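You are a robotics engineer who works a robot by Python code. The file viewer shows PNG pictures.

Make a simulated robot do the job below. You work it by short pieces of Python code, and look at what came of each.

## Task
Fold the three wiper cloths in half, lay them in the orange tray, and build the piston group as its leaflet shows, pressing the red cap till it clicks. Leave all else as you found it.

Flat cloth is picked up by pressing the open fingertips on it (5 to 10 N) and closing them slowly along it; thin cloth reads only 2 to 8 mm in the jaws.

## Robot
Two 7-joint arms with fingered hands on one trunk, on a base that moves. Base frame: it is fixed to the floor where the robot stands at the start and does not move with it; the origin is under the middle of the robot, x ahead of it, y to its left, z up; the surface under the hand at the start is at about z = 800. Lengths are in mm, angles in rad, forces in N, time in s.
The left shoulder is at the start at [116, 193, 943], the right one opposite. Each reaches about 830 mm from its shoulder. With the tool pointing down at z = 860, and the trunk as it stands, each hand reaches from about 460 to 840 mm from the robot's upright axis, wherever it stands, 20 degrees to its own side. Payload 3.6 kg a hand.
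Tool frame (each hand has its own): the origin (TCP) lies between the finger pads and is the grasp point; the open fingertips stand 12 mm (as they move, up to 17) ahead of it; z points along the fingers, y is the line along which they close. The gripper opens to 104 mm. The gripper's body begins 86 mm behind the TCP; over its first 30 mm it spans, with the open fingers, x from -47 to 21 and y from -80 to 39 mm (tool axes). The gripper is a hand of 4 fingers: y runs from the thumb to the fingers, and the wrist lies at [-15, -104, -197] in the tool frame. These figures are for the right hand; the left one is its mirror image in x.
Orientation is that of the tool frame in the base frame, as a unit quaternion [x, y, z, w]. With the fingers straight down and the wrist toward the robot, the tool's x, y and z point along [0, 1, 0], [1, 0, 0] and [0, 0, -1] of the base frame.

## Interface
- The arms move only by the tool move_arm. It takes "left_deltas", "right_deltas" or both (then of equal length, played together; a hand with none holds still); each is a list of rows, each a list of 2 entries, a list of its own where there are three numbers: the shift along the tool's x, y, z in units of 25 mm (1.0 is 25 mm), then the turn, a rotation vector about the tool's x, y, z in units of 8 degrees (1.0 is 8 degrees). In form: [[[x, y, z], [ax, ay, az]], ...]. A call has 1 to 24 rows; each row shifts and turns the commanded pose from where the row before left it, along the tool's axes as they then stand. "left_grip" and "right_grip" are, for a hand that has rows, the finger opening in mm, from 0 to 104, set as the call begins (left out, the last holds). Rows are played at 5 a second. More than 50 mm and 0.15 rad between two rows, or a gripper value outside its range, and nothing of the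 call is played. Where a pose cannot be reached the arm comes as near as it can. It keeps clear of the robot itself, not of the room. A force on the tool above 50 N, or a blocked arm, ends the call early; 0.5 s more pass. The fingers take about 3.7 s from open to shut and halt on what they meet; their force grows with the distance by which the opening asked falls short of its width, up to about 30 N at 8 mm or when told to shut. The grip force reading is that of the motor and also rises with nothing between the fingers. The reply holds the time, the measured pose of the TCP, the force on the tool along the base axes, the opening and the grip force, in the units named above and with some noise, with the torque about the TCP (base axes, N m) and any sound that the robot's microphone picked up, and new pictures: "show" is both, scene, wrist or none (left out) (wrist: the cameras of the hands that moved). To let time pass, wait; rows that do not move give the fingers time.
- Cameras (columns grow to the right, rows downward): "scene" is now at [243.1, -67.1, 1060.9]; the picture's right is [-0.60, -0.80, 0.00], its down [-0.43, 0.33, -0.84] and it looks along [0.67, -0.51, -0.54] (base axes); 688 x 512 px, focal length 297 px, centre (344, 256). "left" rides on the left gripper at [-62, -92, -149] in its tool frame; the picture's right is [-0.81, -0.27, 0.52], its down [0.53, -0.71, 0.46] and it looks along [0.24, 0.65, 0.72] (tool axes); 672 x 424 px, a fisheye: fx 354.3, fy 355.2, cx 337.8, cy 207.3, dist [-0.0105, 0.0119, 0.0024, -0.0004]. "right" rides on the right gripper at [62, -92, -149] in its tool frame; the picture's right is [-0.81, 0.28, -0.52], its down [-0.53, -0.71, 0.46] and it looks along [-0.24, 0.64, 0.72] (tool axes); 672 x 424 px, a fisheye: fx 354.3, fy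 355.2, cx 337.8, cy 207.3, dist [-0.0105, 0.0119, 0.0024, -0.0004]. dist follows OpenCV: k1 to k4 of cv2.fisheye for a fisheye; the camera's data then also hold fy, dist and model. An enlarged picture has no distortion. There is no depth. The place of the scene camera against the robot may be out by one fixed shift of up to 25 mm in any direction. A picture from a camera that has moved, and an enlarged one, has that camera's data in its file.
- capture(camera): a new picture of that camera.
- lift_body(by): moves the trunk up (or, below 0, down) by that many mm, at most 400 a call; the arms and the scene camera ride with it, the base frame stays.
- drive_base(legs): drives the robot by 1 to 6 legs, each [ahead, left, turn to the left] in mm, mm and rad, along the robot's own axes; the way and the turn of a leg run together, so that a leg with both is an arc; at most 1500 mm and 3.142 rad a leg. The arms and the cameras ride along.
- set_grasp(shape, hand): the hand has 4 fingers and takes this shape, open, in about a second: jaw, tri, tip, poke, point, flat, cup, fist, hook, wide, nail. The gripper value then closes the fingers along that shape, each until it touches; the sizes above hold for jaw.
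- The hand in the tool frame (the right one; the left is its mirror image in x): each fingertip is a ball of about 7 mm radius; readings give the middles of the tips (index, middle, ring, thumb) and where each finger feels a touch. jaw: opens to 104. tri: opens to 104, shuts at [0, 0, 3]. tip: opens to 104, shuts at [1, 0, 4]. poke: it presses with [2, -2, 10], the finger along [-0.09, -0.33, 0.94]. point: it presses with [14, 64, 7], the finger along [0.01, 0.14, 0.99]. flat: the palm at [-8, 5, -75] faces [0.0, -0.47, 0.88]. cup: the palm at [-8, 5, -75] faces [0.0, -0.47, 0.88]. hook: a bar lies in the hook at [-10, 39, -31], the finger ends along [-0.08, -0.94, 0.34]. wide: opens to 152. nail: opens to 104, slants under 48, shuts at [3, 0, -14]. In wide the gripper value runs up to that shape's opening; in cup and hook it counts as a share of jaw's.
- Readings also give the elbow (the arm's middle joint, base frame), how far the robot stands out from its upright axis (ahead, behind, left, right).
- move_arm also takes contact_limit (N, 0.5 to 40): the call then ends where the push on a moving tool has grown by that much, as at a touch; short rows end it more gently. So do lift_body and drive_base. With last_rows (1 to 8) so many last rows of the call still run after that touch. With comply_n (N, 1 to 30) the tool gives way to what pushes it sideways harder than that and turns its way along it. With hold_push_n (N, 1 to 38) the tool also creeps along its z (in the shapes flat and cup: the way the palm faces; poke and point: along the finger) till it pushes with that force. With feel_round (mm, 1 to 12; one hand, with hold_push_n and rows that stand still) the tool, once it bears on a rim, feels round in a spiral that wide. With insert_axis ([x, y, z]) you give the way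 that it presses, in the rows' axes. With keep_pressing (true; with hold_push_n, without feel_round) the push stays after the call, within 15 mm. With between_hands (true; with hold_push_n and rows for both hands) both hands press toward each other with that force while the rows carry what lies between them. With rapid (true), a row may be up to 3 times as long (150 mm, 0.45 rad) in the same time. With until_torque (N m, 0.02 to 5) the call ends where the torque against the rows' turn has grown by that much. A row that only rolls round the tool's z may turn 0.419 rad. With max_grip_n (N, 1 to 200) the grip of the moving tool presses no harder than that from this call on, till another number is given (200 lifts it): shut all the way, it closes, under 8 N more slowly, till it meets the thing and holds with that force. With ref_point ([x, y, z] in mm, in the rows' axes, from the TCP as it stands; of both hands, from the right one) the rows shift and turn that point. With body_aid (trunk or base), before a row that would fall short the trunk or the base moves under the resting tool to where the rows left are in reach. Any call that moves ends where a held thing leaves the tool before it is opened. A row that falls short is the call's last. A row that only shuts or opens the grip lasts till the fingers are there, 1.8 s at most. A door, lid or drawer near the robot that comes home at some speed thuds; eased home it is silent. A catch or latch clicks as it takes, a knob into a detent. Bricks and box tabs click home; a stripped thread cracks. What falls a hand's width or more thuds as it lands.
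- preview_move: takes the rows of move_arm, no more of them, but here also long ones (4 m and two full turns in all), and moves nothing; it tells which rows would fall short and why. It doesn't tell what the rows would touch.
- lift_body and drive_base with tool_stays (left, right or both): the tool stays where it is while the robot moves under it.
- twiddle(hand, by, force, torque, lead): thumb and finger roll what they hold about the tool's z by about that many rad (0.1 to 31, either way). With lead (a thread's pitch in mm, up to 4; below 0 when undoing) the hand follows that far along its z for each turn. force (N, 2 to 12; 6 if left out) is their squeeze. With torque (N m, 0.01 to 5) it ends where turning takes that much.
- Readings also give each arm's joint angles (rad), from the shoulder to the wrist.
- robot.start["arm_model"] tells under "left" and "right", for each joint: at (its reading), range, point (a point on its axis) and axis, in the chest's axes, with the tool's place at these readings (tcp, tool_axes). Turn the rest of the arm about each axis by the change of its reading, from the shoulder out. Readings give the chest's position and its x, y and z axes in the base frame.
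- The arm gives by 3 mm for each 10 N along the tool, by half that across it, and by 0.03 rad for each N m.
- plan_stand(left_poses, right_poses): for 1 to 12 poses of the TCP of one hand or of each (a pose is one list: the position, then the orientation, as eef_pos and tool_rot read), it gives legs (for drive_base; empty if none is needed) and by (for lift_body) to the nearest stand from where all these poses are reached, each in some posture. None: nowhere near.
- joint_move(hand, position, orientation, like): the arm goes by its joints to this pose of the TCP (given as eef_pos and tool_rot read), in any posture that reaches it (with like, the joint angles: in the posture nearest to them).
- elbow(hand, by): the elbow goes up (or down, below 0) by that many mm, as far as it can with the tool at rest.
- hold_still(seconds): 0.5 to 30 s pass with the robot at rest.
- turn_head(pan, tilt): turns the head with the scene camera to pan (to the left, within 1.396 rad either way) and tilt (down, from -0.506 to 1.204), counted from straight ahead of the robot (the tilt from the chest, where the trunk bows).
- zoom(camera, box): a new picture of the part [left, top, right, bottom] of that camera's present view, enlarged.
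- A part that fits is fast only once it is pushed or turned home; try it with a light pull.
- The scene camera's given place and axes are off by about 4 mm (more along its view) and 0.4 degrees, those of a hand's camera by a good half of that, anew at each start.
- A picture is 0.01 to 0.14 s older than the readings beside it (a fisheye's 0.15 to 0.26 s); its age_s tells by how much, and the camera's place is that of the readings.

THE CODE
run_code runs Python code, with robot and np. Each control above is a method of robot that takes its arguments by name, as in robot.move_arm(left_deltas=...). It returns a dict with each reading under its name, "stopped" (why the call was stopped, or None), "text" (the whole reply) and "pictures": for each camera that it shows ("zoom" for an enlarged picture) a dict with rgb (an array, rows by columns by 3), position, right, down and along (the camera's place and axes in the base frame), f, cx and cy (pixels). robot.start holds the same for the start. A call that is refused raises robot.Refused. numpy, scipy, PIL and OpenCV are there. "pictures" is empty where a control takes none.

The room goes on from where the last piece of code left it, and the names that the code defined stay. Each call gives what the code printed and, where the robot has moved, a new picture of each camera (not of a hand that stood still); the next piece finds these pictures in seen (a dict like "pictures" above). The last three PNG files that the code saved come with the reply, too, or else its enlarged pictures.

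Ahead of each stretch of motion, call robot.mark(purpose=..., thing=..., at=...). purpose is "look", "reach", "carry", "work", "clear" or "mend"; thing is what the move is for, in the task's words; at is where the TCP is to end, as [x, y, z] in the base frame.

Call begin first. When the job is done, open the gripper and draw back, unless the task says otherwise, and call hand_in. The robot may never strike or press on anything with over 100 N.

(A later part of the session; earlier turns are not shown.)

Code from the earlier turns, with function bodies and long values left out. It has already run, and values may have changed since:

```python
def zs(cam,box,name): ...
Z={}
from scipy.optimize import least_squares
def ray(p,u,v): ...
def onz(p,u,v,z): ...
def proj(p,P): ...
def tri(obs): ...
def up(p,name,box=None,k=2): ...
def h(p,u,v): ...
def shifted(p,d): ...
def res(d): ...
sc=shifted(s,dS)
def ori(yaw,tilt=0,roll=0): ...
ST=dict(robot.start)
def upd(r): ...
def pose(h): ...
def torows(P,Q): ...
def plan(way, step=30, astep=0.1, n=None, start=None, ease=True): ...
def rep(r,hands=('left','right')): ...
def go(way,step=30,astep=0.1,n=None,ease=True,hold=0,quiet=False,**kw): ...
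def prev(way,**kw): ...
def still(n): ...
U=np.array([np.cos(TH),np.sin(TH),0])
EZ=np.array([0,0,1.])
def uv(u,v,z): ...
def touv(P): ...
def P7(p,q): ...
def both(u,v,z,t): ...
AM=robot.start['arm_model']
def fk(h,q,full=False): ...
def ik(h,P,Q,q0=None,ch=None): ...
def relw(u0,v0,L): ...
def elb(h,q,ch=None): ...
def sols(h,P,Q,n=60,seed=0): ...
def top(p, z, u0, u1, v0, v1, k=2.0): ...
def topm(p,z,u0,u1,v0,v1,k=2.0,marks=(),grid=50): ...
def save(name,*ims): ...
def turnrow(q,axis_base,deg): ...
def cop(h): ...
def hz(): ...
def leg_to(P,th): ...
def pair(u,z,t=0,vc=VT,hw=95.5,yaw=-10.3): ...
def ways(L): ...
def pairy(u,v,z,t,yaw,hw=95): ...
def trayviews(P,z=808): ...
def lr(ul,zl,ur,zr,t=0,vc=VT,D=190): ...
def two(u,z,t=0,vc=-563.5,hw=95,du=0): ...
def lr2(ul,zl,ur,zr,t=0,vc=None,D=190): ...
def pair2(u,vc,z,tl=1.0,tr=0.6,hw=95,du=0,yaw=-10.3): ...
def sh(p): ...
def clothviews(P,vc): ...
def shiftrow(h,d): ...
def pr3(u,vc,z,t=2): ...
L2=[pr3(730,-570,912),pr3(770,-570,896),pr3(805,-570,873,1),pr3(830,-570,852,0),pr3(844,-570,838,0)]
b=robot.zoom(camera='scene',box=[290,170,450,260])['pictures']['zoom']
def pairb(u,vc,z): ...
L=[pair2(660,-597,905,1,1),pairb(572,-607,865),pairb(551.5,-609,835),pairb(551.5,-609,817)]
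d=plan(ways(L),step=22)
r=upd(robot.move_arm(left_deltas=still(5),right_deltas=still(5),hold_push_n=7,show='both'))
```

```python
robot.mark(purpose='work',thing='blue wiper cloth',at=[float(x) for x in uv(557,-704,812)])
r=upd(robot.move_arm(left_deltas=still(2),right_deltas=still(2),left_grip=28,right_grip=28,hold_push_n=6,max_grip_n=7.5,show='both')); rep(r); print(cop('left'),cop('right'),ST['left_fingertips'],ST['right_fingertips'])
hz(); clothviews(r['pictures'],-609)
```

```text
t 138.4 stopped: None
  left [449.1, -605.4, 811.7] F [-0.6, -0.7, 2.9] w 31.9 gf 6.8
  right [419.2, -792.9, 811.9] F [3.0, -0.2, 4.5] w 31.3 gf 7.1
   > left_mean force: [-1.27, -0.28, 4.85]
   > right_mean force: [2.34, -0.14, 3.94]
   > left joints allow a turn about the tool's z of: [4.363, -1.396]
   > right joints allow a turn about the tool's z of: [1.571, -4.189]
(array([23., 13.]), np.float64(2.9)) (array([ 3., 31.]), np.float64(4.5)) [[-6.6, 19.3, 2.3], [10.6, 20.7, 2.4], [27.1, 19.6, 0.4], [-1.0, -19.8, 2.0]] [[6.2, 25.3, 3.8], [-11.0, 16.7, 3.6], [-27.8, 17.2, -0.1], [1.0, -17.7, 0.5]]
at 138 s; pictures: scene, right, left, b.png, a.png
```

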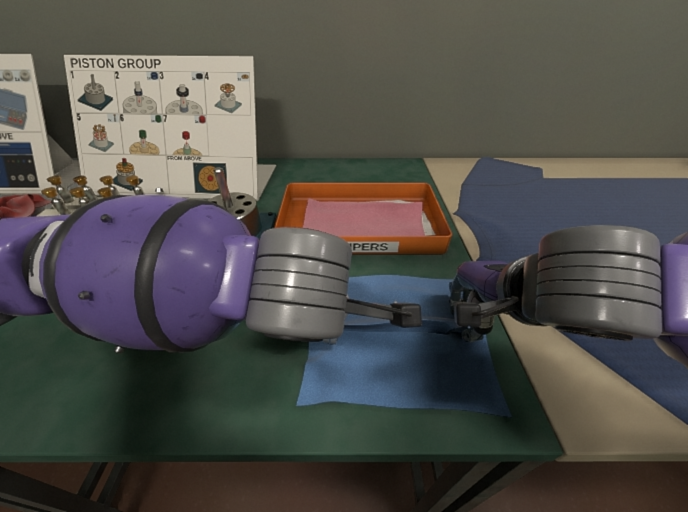

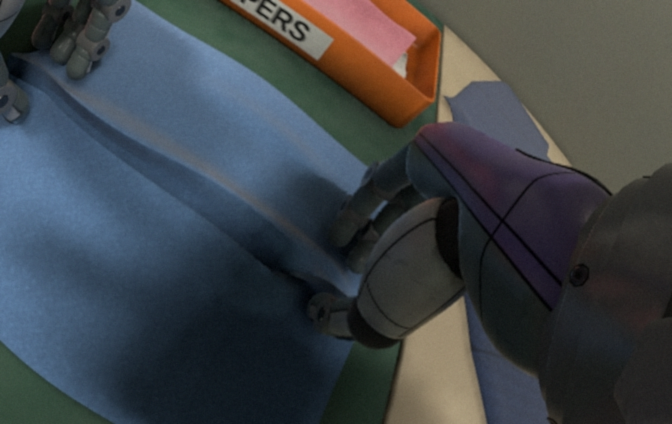

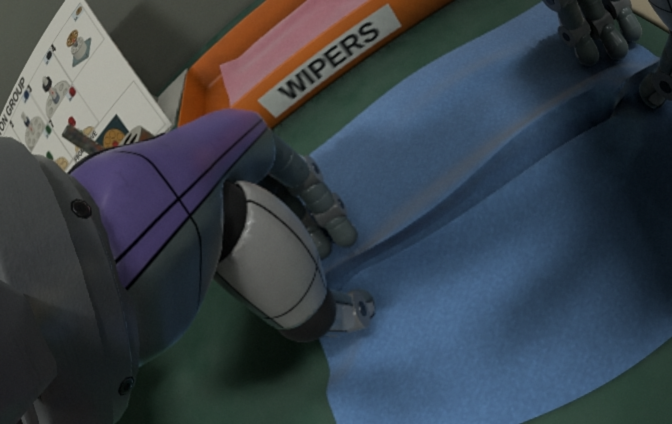

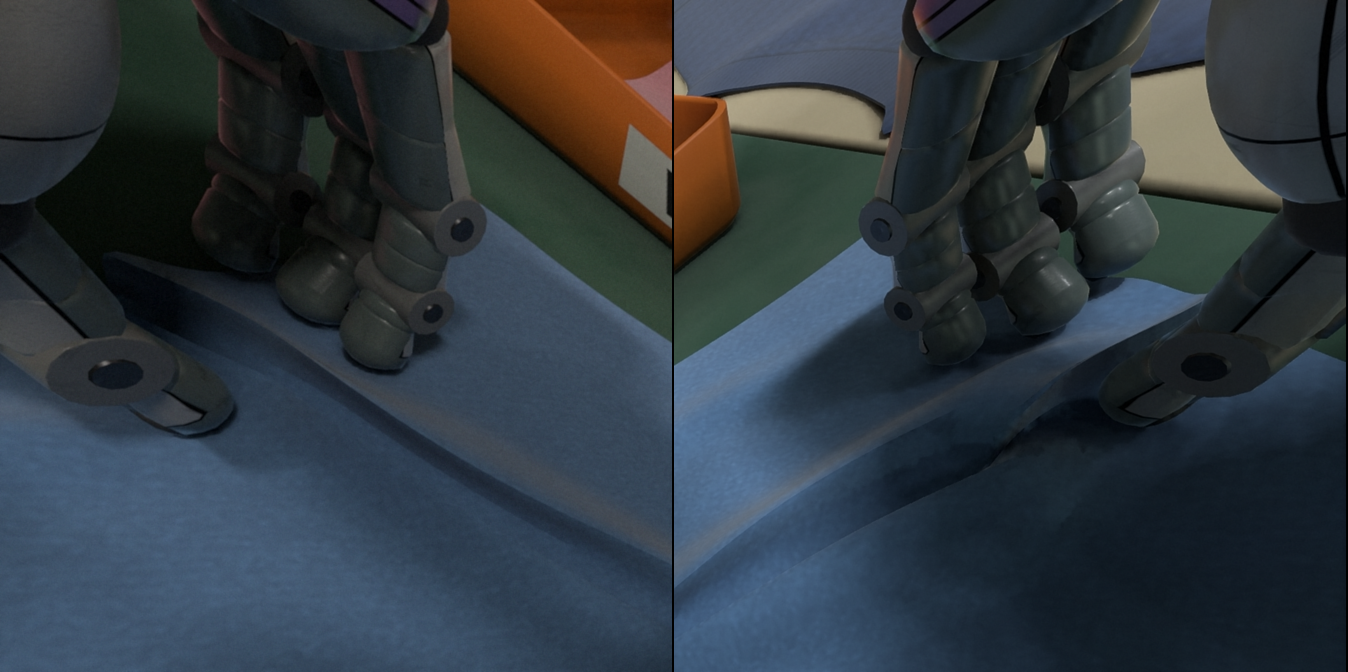

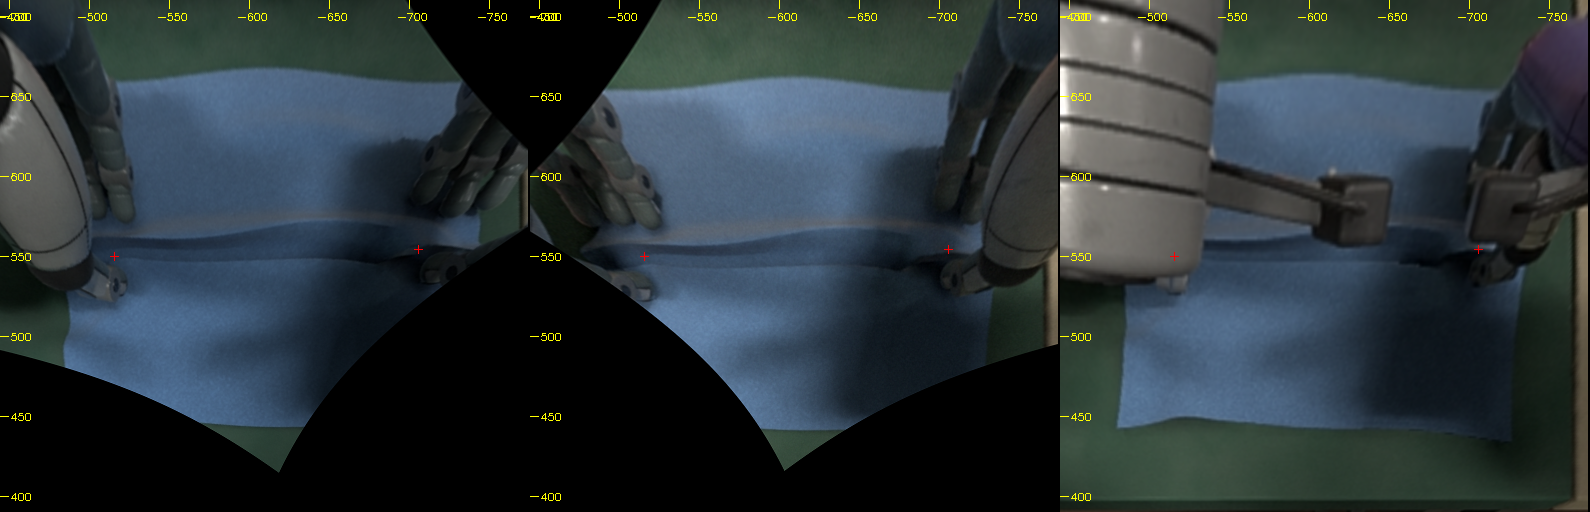

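```python
r=upd(robot.move_arm(left_deltas=[shiftrow('left',U*1.2)]*3+still(3),right_deltas=[shiftrow('right',U*1.2)]*3+still(3),left_grip=0,right_grip=0,hold_push_n=6,max_grip_n=12,show='both')); rep(r); print(ST['left_fingertips'],ST['right_fingertips'])
clothviews(r['pictures'],-609)
pl,ql=pose('left');pr,qr=pose('right')
if not r['stopped']:
    r=go({'left':[(pl+EZ*27,ql)],'right':[(pr+EZ*27,qr)]},n=5,show='both'); print(ST['left_fingertips'],ST['right_fingertips'])
hz()
```

```text
t 141.0 stopped: None
  left [454.0, -605.4, 811.3] F [-0.7, 0.9, 7.2] w 8.7 gf 12.3
  right [422.0, -793.4, 811.8] F [1.6, -1.1, 7.3] w 7.0 gf 11.9
   > left_mean force: [-0.58, -0.3, 6.7]
   > right_mean force: [1.55, -1.0, 6.91]
   > left joints allow a turn about the tool's z of: [4.363, -1.396]
   > right joints allow a turn about the tool's z of: [1.571, -4.189]
[[-6.2, 7.1, 3.3], [10.9, 6.7, 1.1], [27.9, 4.0, 0.1], [-2.0, -6.4, -0.3]] [[5.7, 9.7, 2.6], [-11.2, 4.5, 4.5], [-27.7, 4.7, 0.2], [2.0, -7.4, 1.4]]
t 142.3 stopped: None
  left [453.6, -605.5, 835.7] F [-0.5, -0.9, 0.0] w 5.8 gf 12.1
  right [421.6, -793.3, 835.6] F [0.4, 0.5, -0.1] w 2.3 gf 12.0
   > left joints allow a turn about the tool's z of: [4.363, -1.396]
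   > right joints allow a turn about the tool's z of: [1.571, -4.189]
[[-5.9, 8.0, 3.4], [10.7, 5.1, 2.0], [27.8, 2.3, 0.0], [-0.9, -4.8, 0.3]] [[6.1, 9.1, 3.8], [-11.1, 4.0, 4.2], [-28.3, 0.0, -0.3], [1.3, -6.5, 2.1]]
at 142 s; pictures: scene, right, left, a.png, b.png
```

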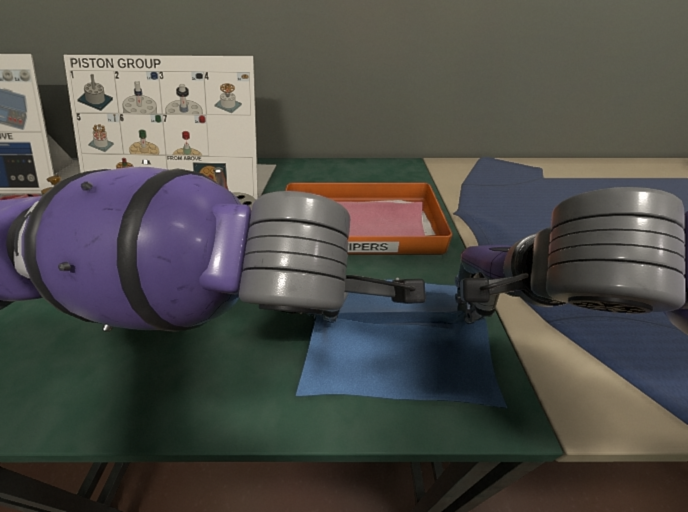

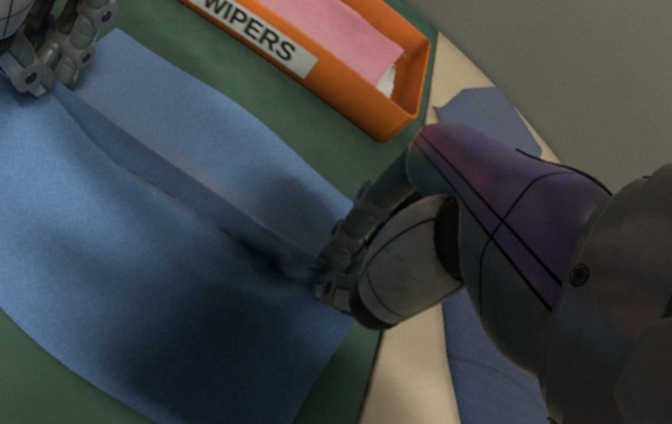

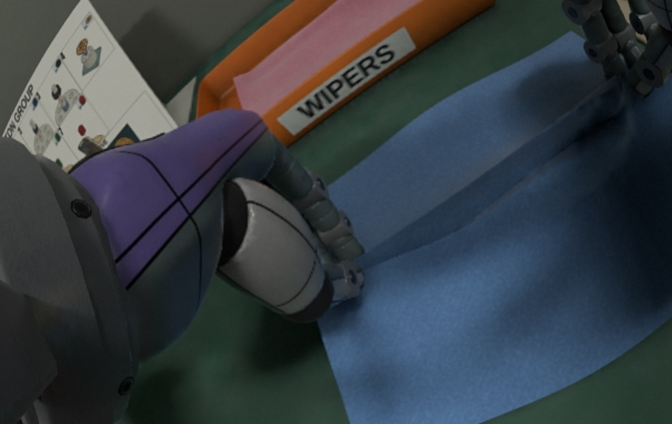

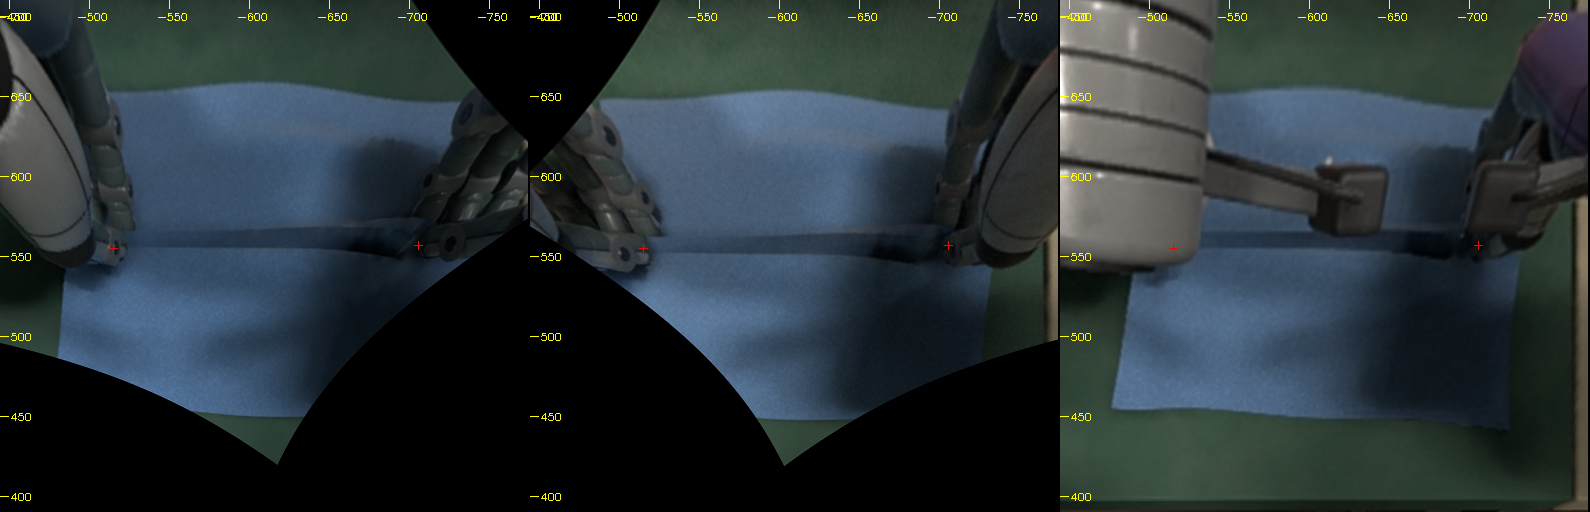

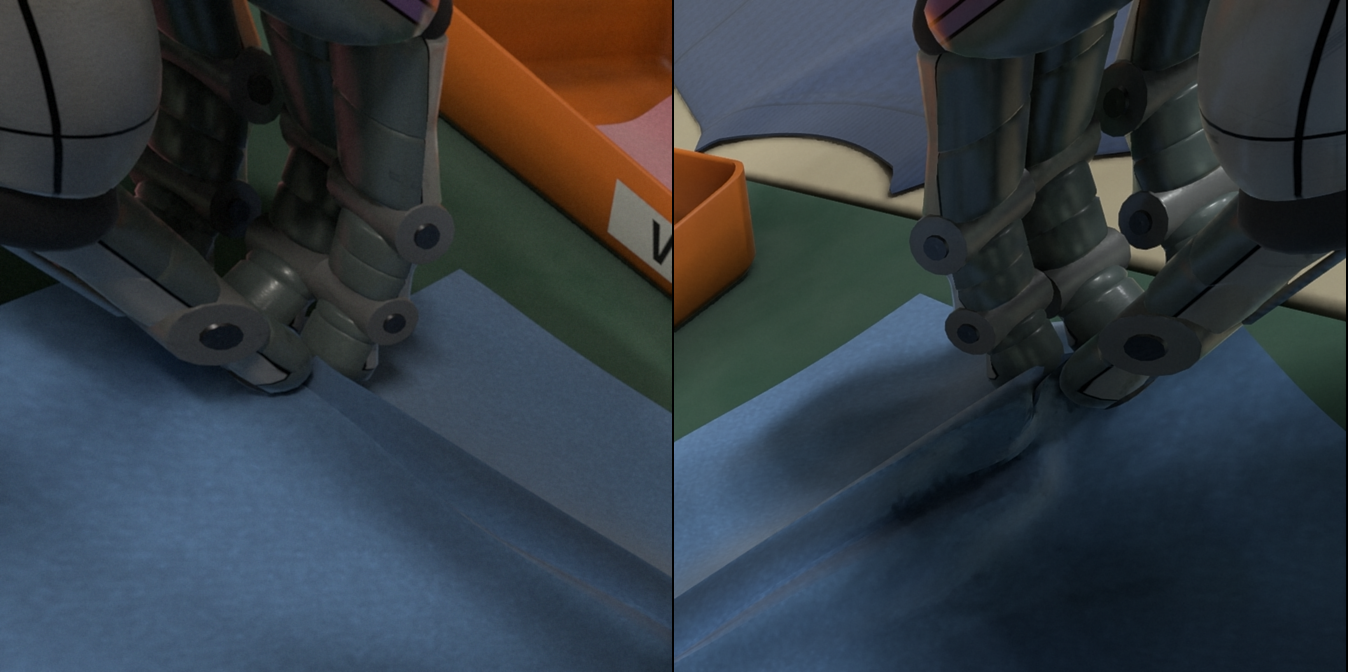

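```python
robot.mark(purpose='work',thing='blue wiper cloth',at=[float(x) for x in uv(640,-672,950)])
L=[pair2(558,-609,890,1,1,hw=94.5),pair2(572,-606,935,2,2,hw=94),pair2(640,-580,950,3,3,hw=94)]
d=plan(ways(L),step=15); print(robot.preview_move(**d)['text'].split('\n')[0],len(d['left_deltas']))
r=go(ways(L),step=15,show='both'); print(ST['left_fingertips'],ST['right_fingertips'])
b=robot.zoom(camera='scene',box=[270,160,500,330])['pictures']['zoom']; save('c.png',b['rgb']); Z['hang']=b
```

```text
every row is in reach 14
t 145.6 stopped: None
  left [542.5, -593.1, 949.6] F [-0.5, -0.6, -0.2] w 5.8 gf 12.4
  right [509.5, -777.4, 949.5] F [0.1, 0.3, 0.0] w 2.3 gf 11.8
   > left joints allow a turn about the tool's z of: [3.491, -2.269]
   > right joints allow a turn about the tool's z of: [2.443, -3.665]
[[-5.9, 8.0, 3.4], [10.7, 5.1, 2.0], [27.8, 2.3, 0.0], [-0.9, -4.8, 0.3]] [[6.1, 9.1, 3.8], [-11.1, 4.0, 4.2], [-28.3, 0.0, -0.3], [1.3, -6.5, 2.1]]
at 146 s; pictures: scene, right, left, c.png
```

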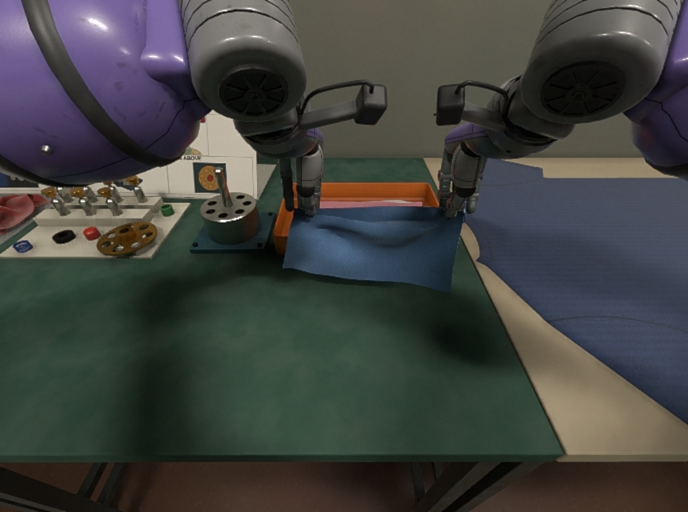

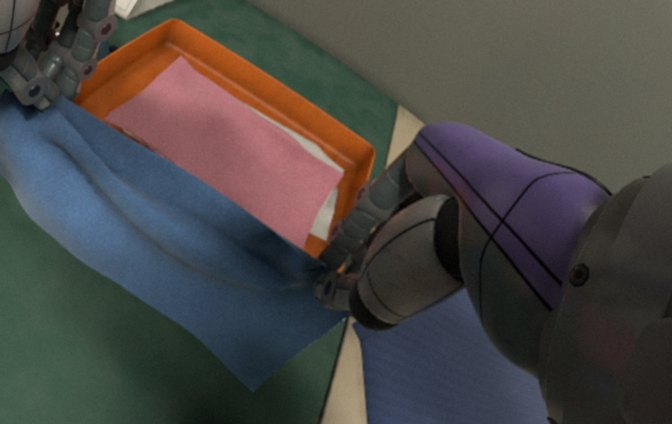

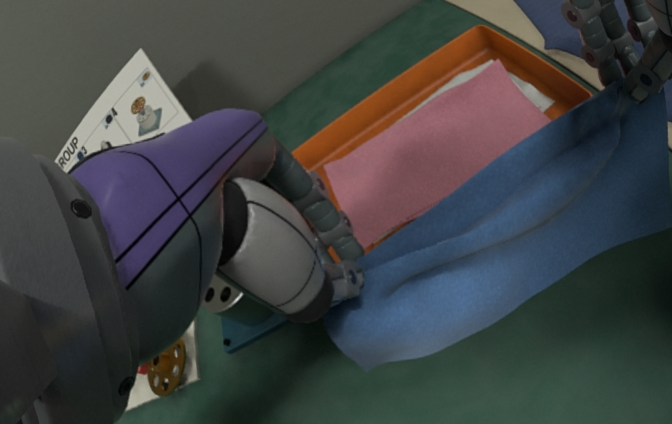

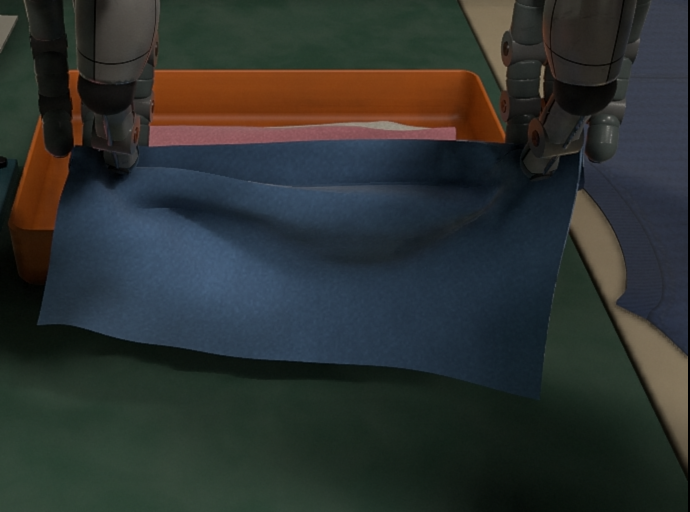

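```python
robot.mark(purpose='carry',thing='blue wiper cloth',at=[float(x) for x in uv(848,-664,842)])
L2=[pr3(690,-572,932,3),pr3(730,-570,916),pr3(770,-570,899),pr3(806,-570,877,1),pr3(833,-570,856,0),pr3(848,-570,843,0)]
r=go(ways(L2),step=18,show='both')
trayviews(r['pictures'],815)
b=robot.zoom(camera='scene',box=[290,170,450,260])['pictures']['zoom']; save('b.png',b['rgb'])
```

```text
t 149.6 stopped: None
  left [749.1, -619.8, 842.2] F [-0.6, -0.4, -0.3] w 5.8 gf 11.8
  right [714.5, -805.9, 843.2] F [-0.1, 0.2, -0.2] w 0.0 gf 12.0
   > left joints allow a turn about the tool's z of: [0.698, -0.524]
   > right joints allow a turn about the tool's z of: [0.873, -0.698]
at 150 s; pictures: scene, right, left, a.png, b.png
```

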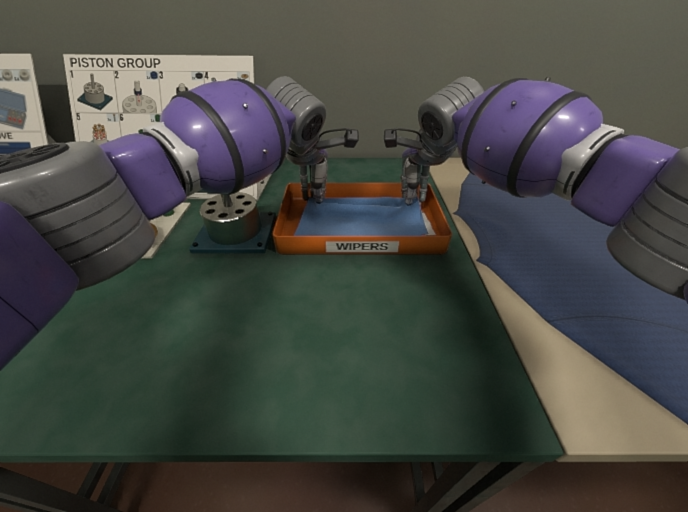

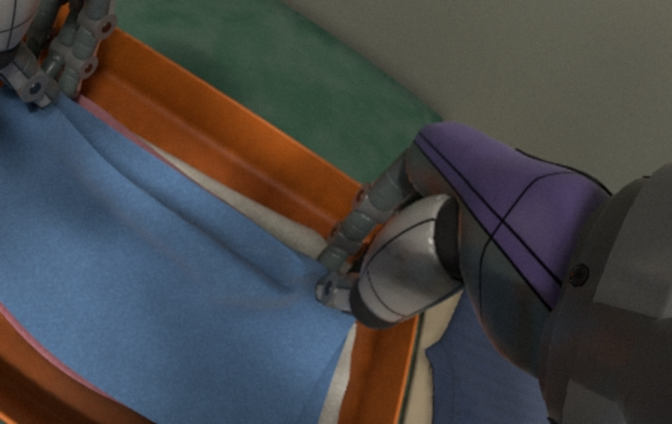

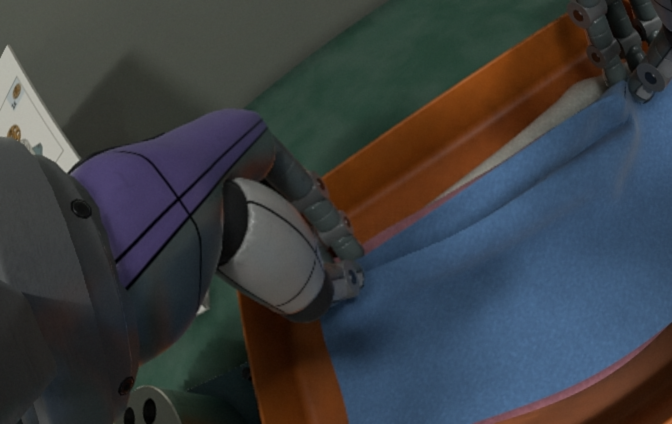

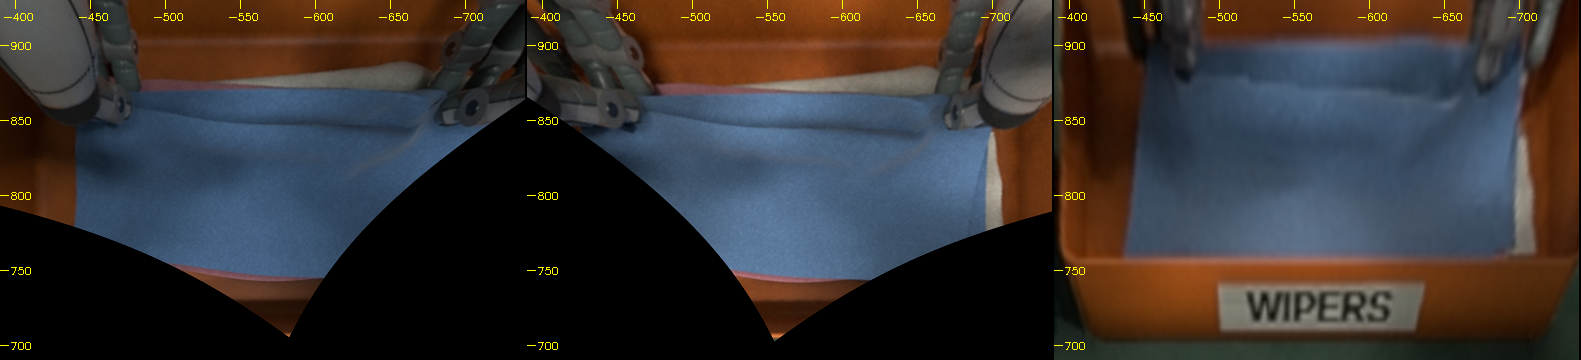

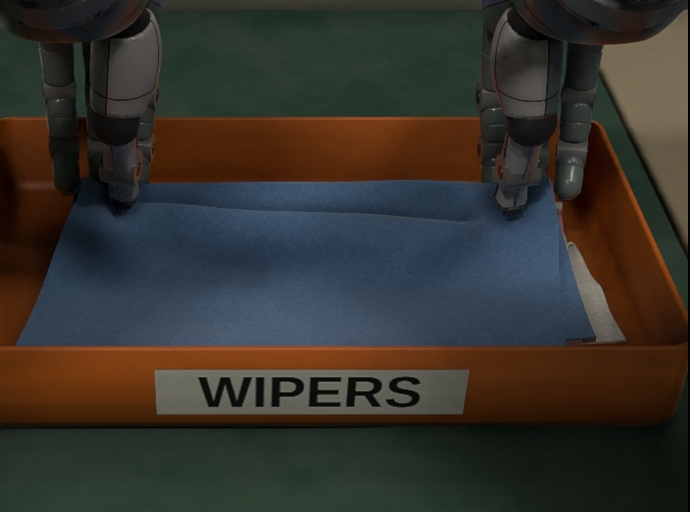

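```python
robot.mark(purpose='clear',thing='blue wiper cloth',at=[float(x) for x in uv(750,-664,930)])
L=[pr3(852,-570,841,0),pr3(862,-570,843,0)]
r=go(ways(L),n=5,left_grip=26,right_grip=26,ease=False,quiet=True)
L=[pr3(862,-570,862,0),pr3(830,-570,902,1),pr3(750,-570,930,1)]
r=go(ways(L),step=22,show='both')
trayviews(r['pictures'],817)
b=robot.zoom(camera='scene',box=[270,170,460,260])['pictures']['zoom']; save('b.png',b['rgb'])
a=robot.zoom(camera='right',box=[0,60,340,400])['pictures']['zoom']
b=robot.zoom(camera='left',box=[332,40,672,380])['pictures']['zoom']; save('c.png',a['rgb'],b['rgb'])
```

```text
t 153.4 stopped: None
  left [652.8, -602.5, 930.3] F [0.1, -0.2, -0.5] w 24.1 gf 0.1
  right [619.2, -787.9, 930.1] F [0.1, 0.2, 0.1] w 27.3 gf 0.1
   > left joints allow a turn about the tool's z of: [1.571, -1.396]
   > right joints allow a turn about the tool's z of: [1.745, -1.571]
at 153 s; pictures: scene, right, left, a.png, b.png, c.png
```

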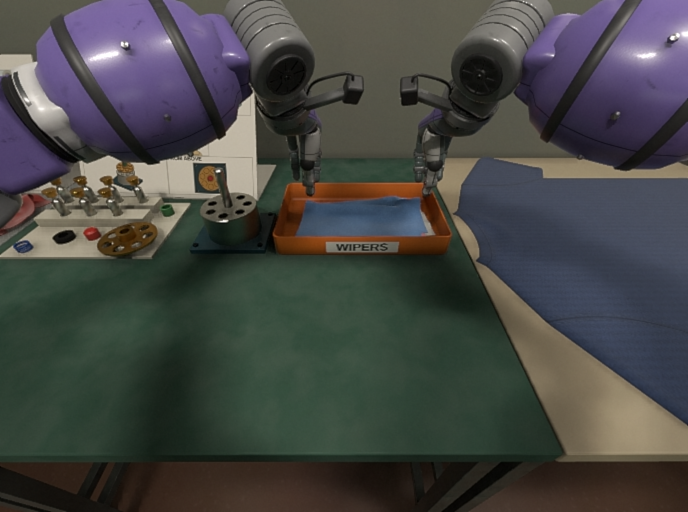

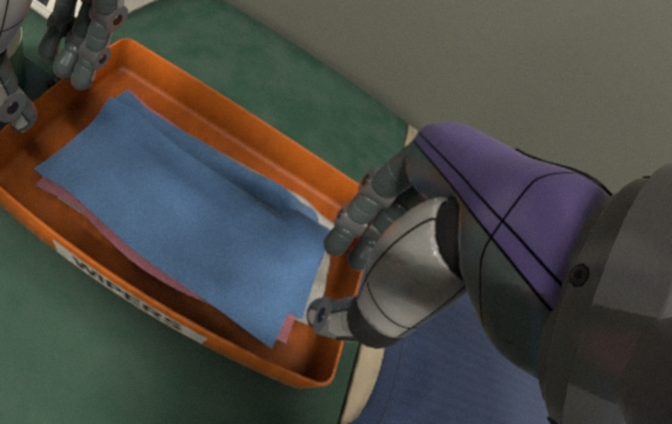

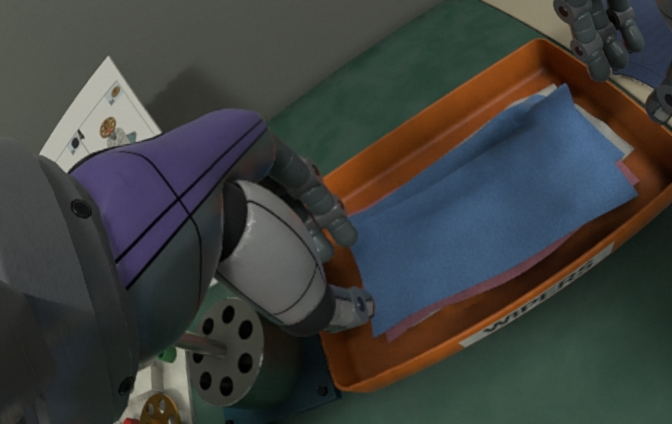

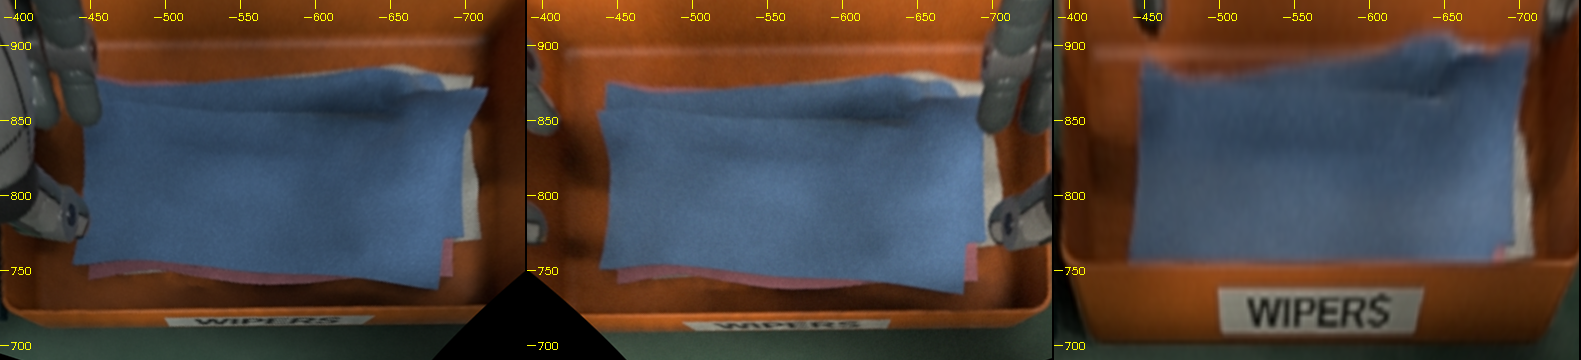

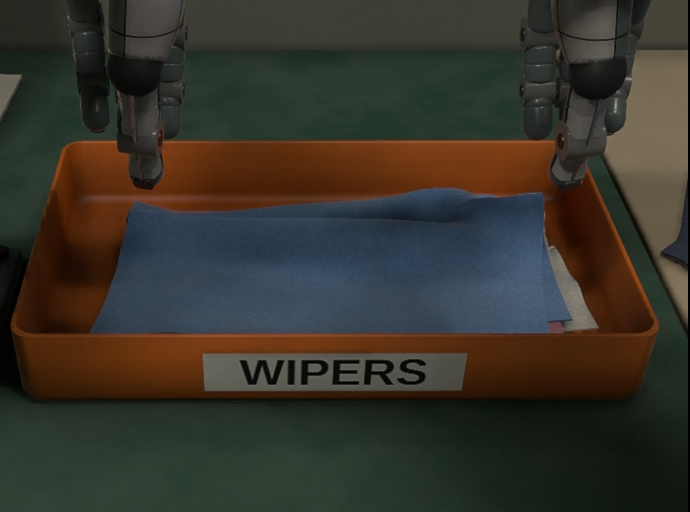

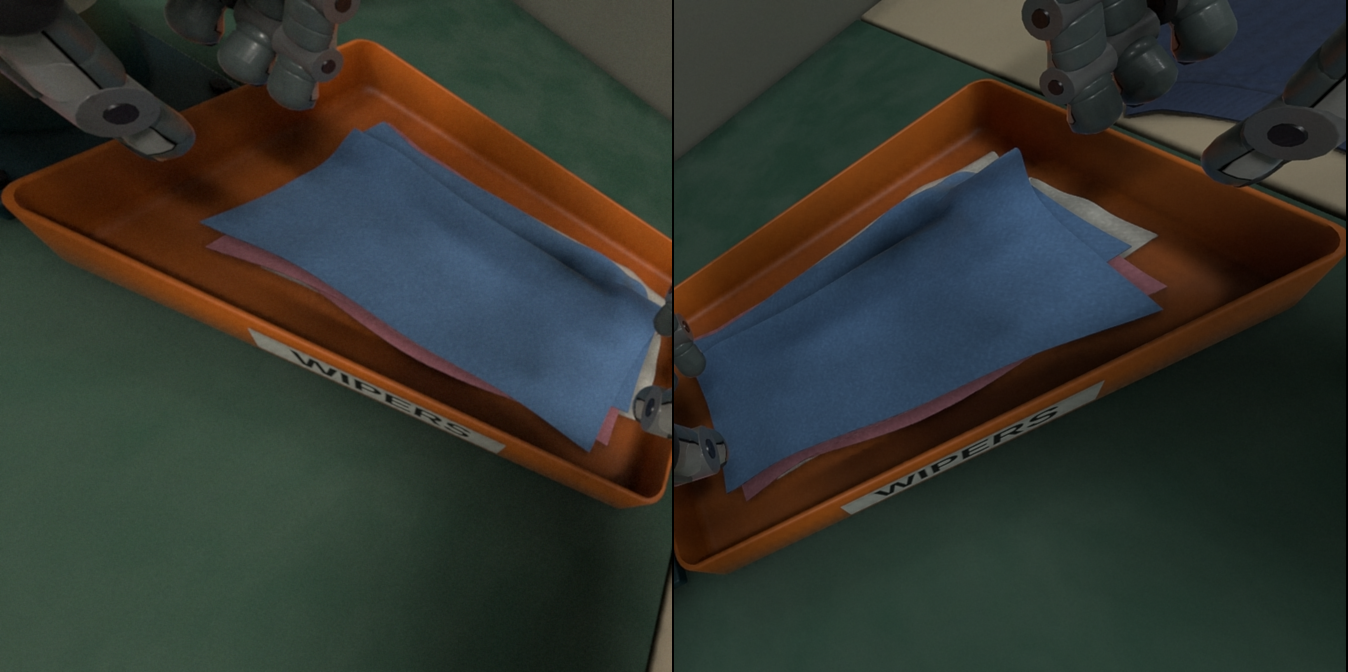

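```python
Z['b1']=robot.zoom(camera='scene',box=[180,160,290,260])['pictures']['zoom']
Z['b2']=robot.zoom(camera='left',box=[150,280,350,424])['pictures']['zoom']
Z['p1']=robot.zoom(camera='scene',box=[0,160,115,265])['pictures']['zoom']
Z['p2']=robot.zoom(camera='scene',box=[75,160,190,265])['pictures']['zoom']
save('a.png',Z['b1']['rgb'],Z['b2']['rgb']); save('b.png',Z['p1']['rgb'],Z['p2']['rgb'])
for k in ('b1','b2','p1','p2'): print(k,Z[k]['rgb'].shape,{a:b for a,b in Z[k].items() if a!='rgb'})
print(ST['robot x, y, heading'],ST['stands out'],ST['chest position'])
```

```text
b1 (512, 688, 3) {'position': array([ 216.9, -573.8, 1163. ]), 'right': array([-0.18, -0.98,  0.  ]), 'down': array([-0.65,  0.12, -0.75]), 'along': array([ 0.74, -0.13, -0.66]), 'f': 1518.8, 'cx': 902.1, 'cy': 491.5, 'age_s': 0.045}
b2 (672, 672, 3) {'position': array([ 550.4, -645.8, 1078.4]), 'right': array([-0.4 , -0.76, -0.52]), 'down': array([-0.61,  0.64, -0.47]), 'along': array([ 0.69,  0.12, -0.72]), 'f': 923.9, 'cx': 635.1, 'cy': -125.9, 'age_s': 0.174}
p1 (512, 688, 3) {'position': array([ 216.9, -573.8, 1163. ]), 'right': array([-0.18, -0.98,  0.  ]), 'down': array([-0.65,  0.12, -0.75]), 'along': array([ 0.74, -0.13, -0.66]), 'f': 1446.5, 'cx': 1677.4, 'cy': 468.1, 'age_s': 0.045}
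p2 (512, 688, 3) {'position': array([ 216.9, -573.8, 1163. ]), 'right': array([-0.18, -0.98,  0.  ]), 'down': array([-0.65,  0.12, -0.75]), 'along': array([ 0.74, -0.13, -0.66]), 'f': 1446.5, 'cx': 1375.3, 'cy': 468.1, 'age_s': 0.045}
[-5.7, -536.4, -0.174] [720.0, 290.0, 360.0, 430.0] [66.9, -546.6, 1068.8]
at 153 s; pictures: a.png, b.png
```

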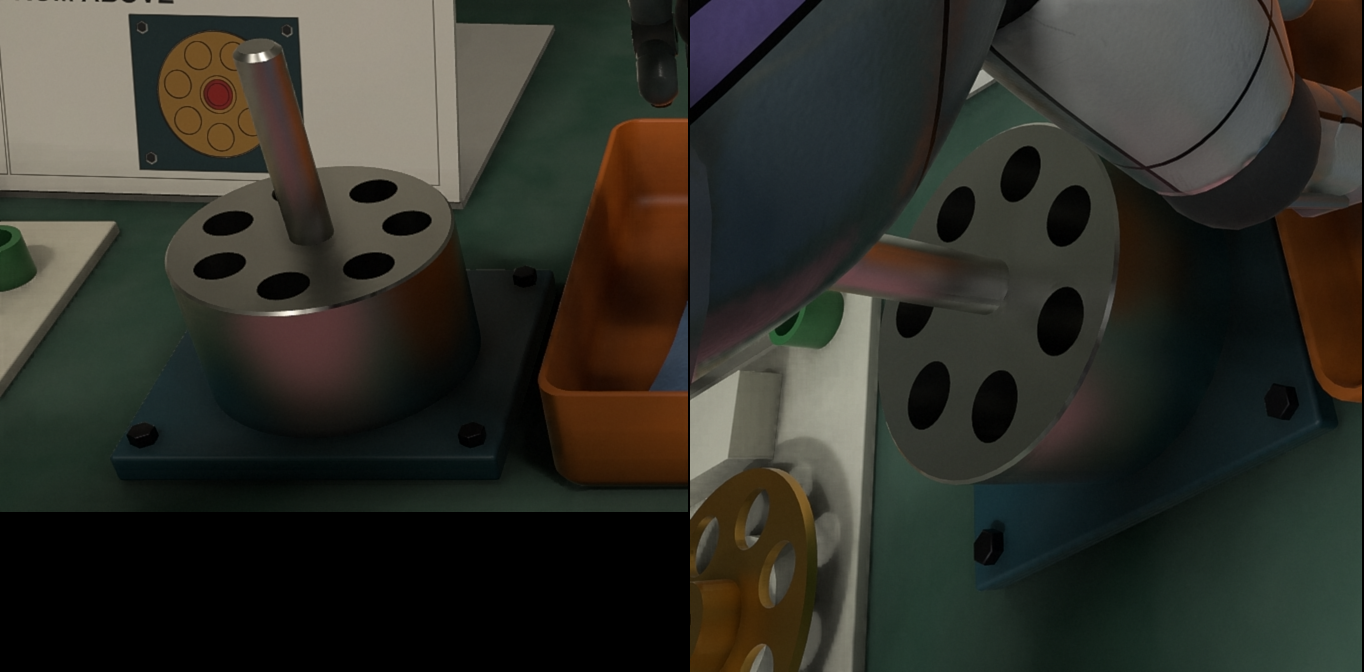

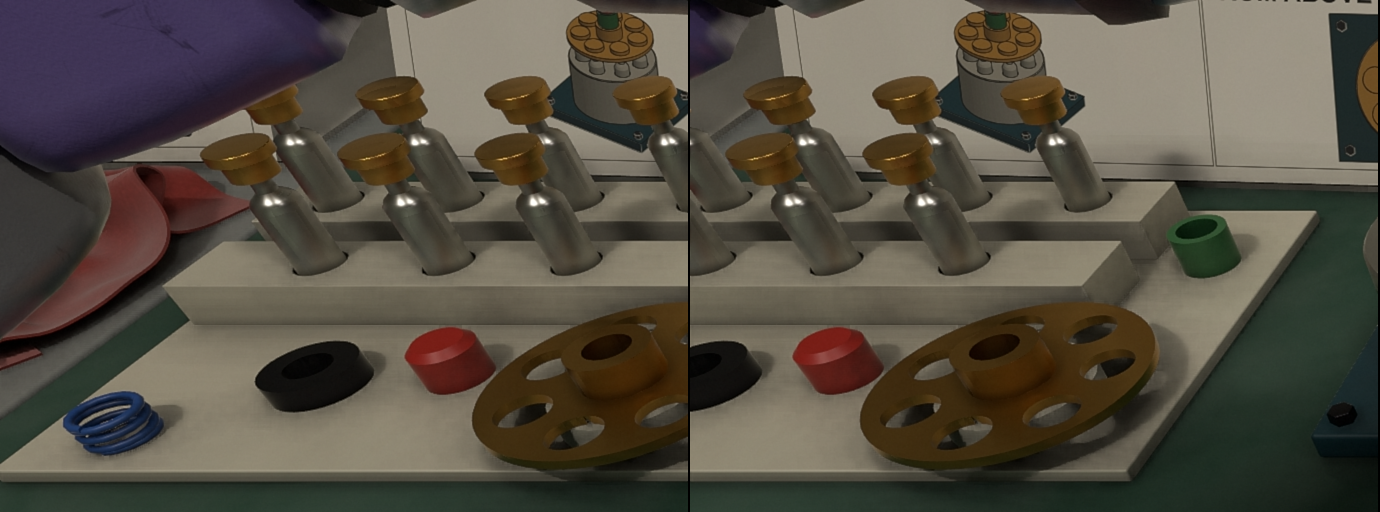

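```python
b1=sh(Z['b1']);b2=Z['b2']
Hs=[]
for a,b in [((283,286),(994,406)),((369,266),(1060,321)),((407,223),(1068,215)),((373,191),(1020,174)),((219,266),(929,395))]:
    X,e=tri([(b1,*a),(b2,b[0]-690,b[1])]); print(touv(X),e); Hs.append(touv(X))
for z in (866,870):
    Hh=np.array([touv(onz(b1,*a,z)) for a in [(228,223),(219,266),(283,286),(369,266),(407,223),(373,191)]])
    f=least_squares(lambda c:np.hypot(Hh[:,0]-c[0],Hh[:,1]-c[1])-c[2],[780,-310,30]); print(z,f.x,np.degrees(np.arctan2(Hh[:,1]-f.x[1],Hh[:,0]-f.x[0])))
c=uv(f.x[0],f.x[1],0)
def zat(p,u,v,c):
    o,d=ray(p,u,v); t=((c-o)[:2]@d[:2])/(d[:2]@d[:2]); X=o+t*d; return X[2],np.linalg.norm((X-c)[:2])
print('shaft top',zat(b1,259,46,c), 'mm/px',np.linalg.norm(c+EZ*900-b1['position'])/b1['f'])
p1=sh(Z['p1']);p2=sh(Z['p2'])
for nm,p,u,v,z in [('spring',p1,114,424,814),('black',p1,314,376,812),('red',p1,450,360,815),('green',p2,514,245,816),('hub',p2,305,346,839)]+[('pist',p1,u,v,878) for u,v in [(237,148),(373,148),(509,147),(390,89),(516,89),(645,88)]]:
    print(nm,touv(onz(p,u,v,z)))
```

```text
[ 745.03 -318.87  869.52] [0.1, 0.1]
[ 757.94 -345.23  869.48] [0.2, 0.2]
[ 786.6  -351.64  869.72] [0.3, 0.3]
[ 808.6  -333.6   870.24] [0.1, 0.1]
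[ 757.29 -292.67  869.64] [0.1, 0.1]
866 [ 784.56 -316.35   34.31] [  76.8   128.63 -179.97 -128.61  -76.8   -24.98]
870 [ 778.06 -319.27   33.85] [  76.8   128.63 -179.97 -128.61  -76.8   -24.98]
shaft top (np.float64(942.1597867552741), np.float64(1.0202748952261878)) mm/px 0.38561689636426055
spring [725.5   59.87 814.  ]
black [757.93   8.13 812.  ]
red [764.48 -43.44 815.  ]
green [ 847.54 -152.96  816.  ]
hub [ 741.3  -130.81  839.  ]
pist [821.68  43.17 878.  ]
pist [821.67 -11.33 878.  ]
pist [822.47 -65.33 878.  ]
pist [872.86  16.11 878.  ]
pist [872.85 -37.73 878.  ]
pist [873.77 -92.36 878.  ]
at 153 s; pictures: none, as the robot has not moved
```

```python
print('right front foot',touv(onz(sc,508,445,0)))
print('table left edge',touv(onz(sc,40,505,802)),'right',touv(onz(sc,666,236,802)))
CHR=(np.array([72.5,0,1068.3]),np.array([[0.8196,0,-0.573],[0,1,0],[0.573,0,0.8196]]).T)
def marg(h,x,y,z,yaw,t=0):
    q,e=ik(h,[x,y,z],ori(yaw,t),[2.2,0.5,-1.5,1.7,1.0,-1.4,1.28],ch=CHR)
    lo,hi=np.array(AM[h]['range']).T
    return (round(q[3],2) if e<1 else -1)
T={'spring':(725,60,818),'black':(758,8,815),'red':(764,-43,818),'green':(847,-153,820),'hub':(741,-131,836),'pB1':(873,70,875),'pB4':(873,-92,875),'shaft':(778,-319,1000),'shaftlow':(778,-319,900)}
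for u0,v0 in ((140,-200),(140,-260),(170,-240)):
    for yaw in (0,-30,-60,30):
        print(u0,v0,yaw,{k:marg('left',u-u0,v-v0,z,yaw) for k,(u,v,z) in T.items()})
```

```text
right front foot [ 425.66 -732.33    0.  ]
table left edge [406.   128.17 802.  ] right [ 393.97 -757.08  802.  ]
140 -200 0 {'spring': np.float64(1.88), 'black': np.float64(1.76), 'red': np.float64(1.73), 'green': np.float64(1.18), 'hub': np.float64(1.78), 'pB1': np.float64(1.06), 'pB4': np.float64(1.08), 'shaft': np.float64(1.02), 'shaftlow': np.float64(1.14)}
140 -200 -30 {'spring': np.float64(1.72), 'black': np.float64(1.62), 'red': np.float64(1.63), 'green': np.float64(1.1), 'hub': np.float64(1.73), 'pB1': np.float64(0.75), 'pB4': np.float64(0.94), 'shaft': np.float64(1.07), 'shaftlow': np.float64(1.2)}
140 -200 -60 {'spring': np.float64(1.45), 'black': np.float64(1.35), 'red': np.float64(1.37), 'green': np.float64(0.72), 'hub': np.float64(1.53), 'pB1': -1, 'pB4': -1, 'shaft': np.float64(0.85), 'shaftlow': np.float64(1.0)}
140 -200 30 {'spring': np.float64(1.88), 'black': np.float64(1.73), 'red': np.float64(1.67), 'green': np.float64(1.01), 'hub': np.float64(1.67), 'pB1': np.float64(1.06), 'pB4': np.float64(0.95), 'shaft': np.float64(0.63), 'shaftlow': np.float64(0.83)}
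140 -260 0 {'spring': np.float64(1.8), 'black': np.float64(1.72), 'red': np.float64(1.73), 'green': np.float64(1.25), 'hub': np.float64(1.84), 'pB1': np.float64(0.94), 'pB4': np.float64(1.12), 'shaft': np.float64(1.24), 'shaftlow': np.float64(1.35)}
140 -260 -30 {'spring': np.float64(1.61), 'black': np.float64(1.55), 'red': np.float64(1.59), 'green': np.float64(1.14), 'hub': np.float64(1.75), 'pB1': np.float64(0.47), 'pB4': np.float64(0.93), 'shaft': np.float64(1.25), 'shaftlow': np.float64(1.36)}
140 -260 -60 {'spring': np.float64(1.31), 'black': np.float64(1.25), 'red': np.float64(1.3), 'green': np.float64(0.74), 'hub': np.float64(1.52), 'pB1': -1, 'pB4': -1, 'shaft': np.float64(1.03), 'shaftlow': np.float64(1.16)}
140 -260 30 {'spring': np.float64(1.84), 'black': np.float64(1.72), 'red': np.float64(1.7), 'green': np.float64(1.14), 'hub': np.float64(1.76), 'pB1': np.float64(0.99), 'pB4': np.float64(1.04), 'shaft': np.float64(1.0), 'shaftlow': np.float64(1.13)}
170 -240 0 {'spring': np.float64(1.96), 'black': np.float64(1.87), 'red': np.float64(1.87), 'green': np.float64(1.42), 'hub': np.float64(1.95), 'pB1': np.float64(1.21), 'pB4': np.float64(1.31), 'shaft': np.float64(1.34), 'shaftlow': np.float64(1.44)}
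170 -240 -30 {'spring': np.float64(1.78), 'black': np.float64(1.72), 'red': np.float64(1.75), 'green': np.float64(1.33), 'hub': np.float64(1.88), 'pB1': np.float64(0.93), 'pB4': np.float64(1.17), 'shaft': np.float64(1.36), 'shaftlow': np.float64(1.47)}
170 -240 -60 {'spring': np.float64(1.52), 'black': np.float64(1.46), 'red': np.float64(1.5), 'green': np.float64(1.03), 'hub': np.float64(1.68), 'pB1': -1, 'pB4': np.float64(0.77), 'shaft': np.float64(1.19), 'shaftlow': np.float64(1.31)}
170 -240 30 {'spring': np.float64(1.99), 'black': np.float64(1.87), 'red': np.float64(1.84), 'green': np.float64(1.3), 'hub': np.float64(1.87), 'pB1': np.float64(1.24), 'pB4': np.float64(1.23), 'shaft': np.float64(1.1), 'shaftlow': np.float64(1.22)}
at 153 s; pictures: none, as the robot has not moved
```

```python
x,y,hh=ST['robot x, y, heading']; B0=touv(np.array([x,y,0])); print(B0)
B1=np.array([168,-258,0]); dB=B1-B0
def pre(u,v,z): return uv(u-dB[0],v-dB[1],z)
qObs=ori(-10.3+42,14)
w={'left':[(uv(690,-420,945),ori(-10.3,1)),(pre(722,55,935),ori(-10.3,0))],'right':[(uv(742,-715,935),ori(5,6)),(pre(808,-545,912),qObs)]}
d=plan(w,step=32); print(robot.preview_move(**d)['text'],len(d['left_deltas']))
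```

```text
[  90.3  -528.78    0.  ]
every row is in reach
left fingertips at the last pose, as now bent (base frame): [[616.0, -337.0, 932.0], [619.0, -320.0, 932.0], [623.0, -304.0, 936.0], [576.0, -323.0, 933.0]]
right fingertips at the last pose, as now bent (base frame): [[587.0, -917.0, 913.0], [596.0, -932.0, 913.0], [604.0, -947.0, 917.0], [556.0, -943.0, 904.0]] 12
at 153 s; pictures: scene
```

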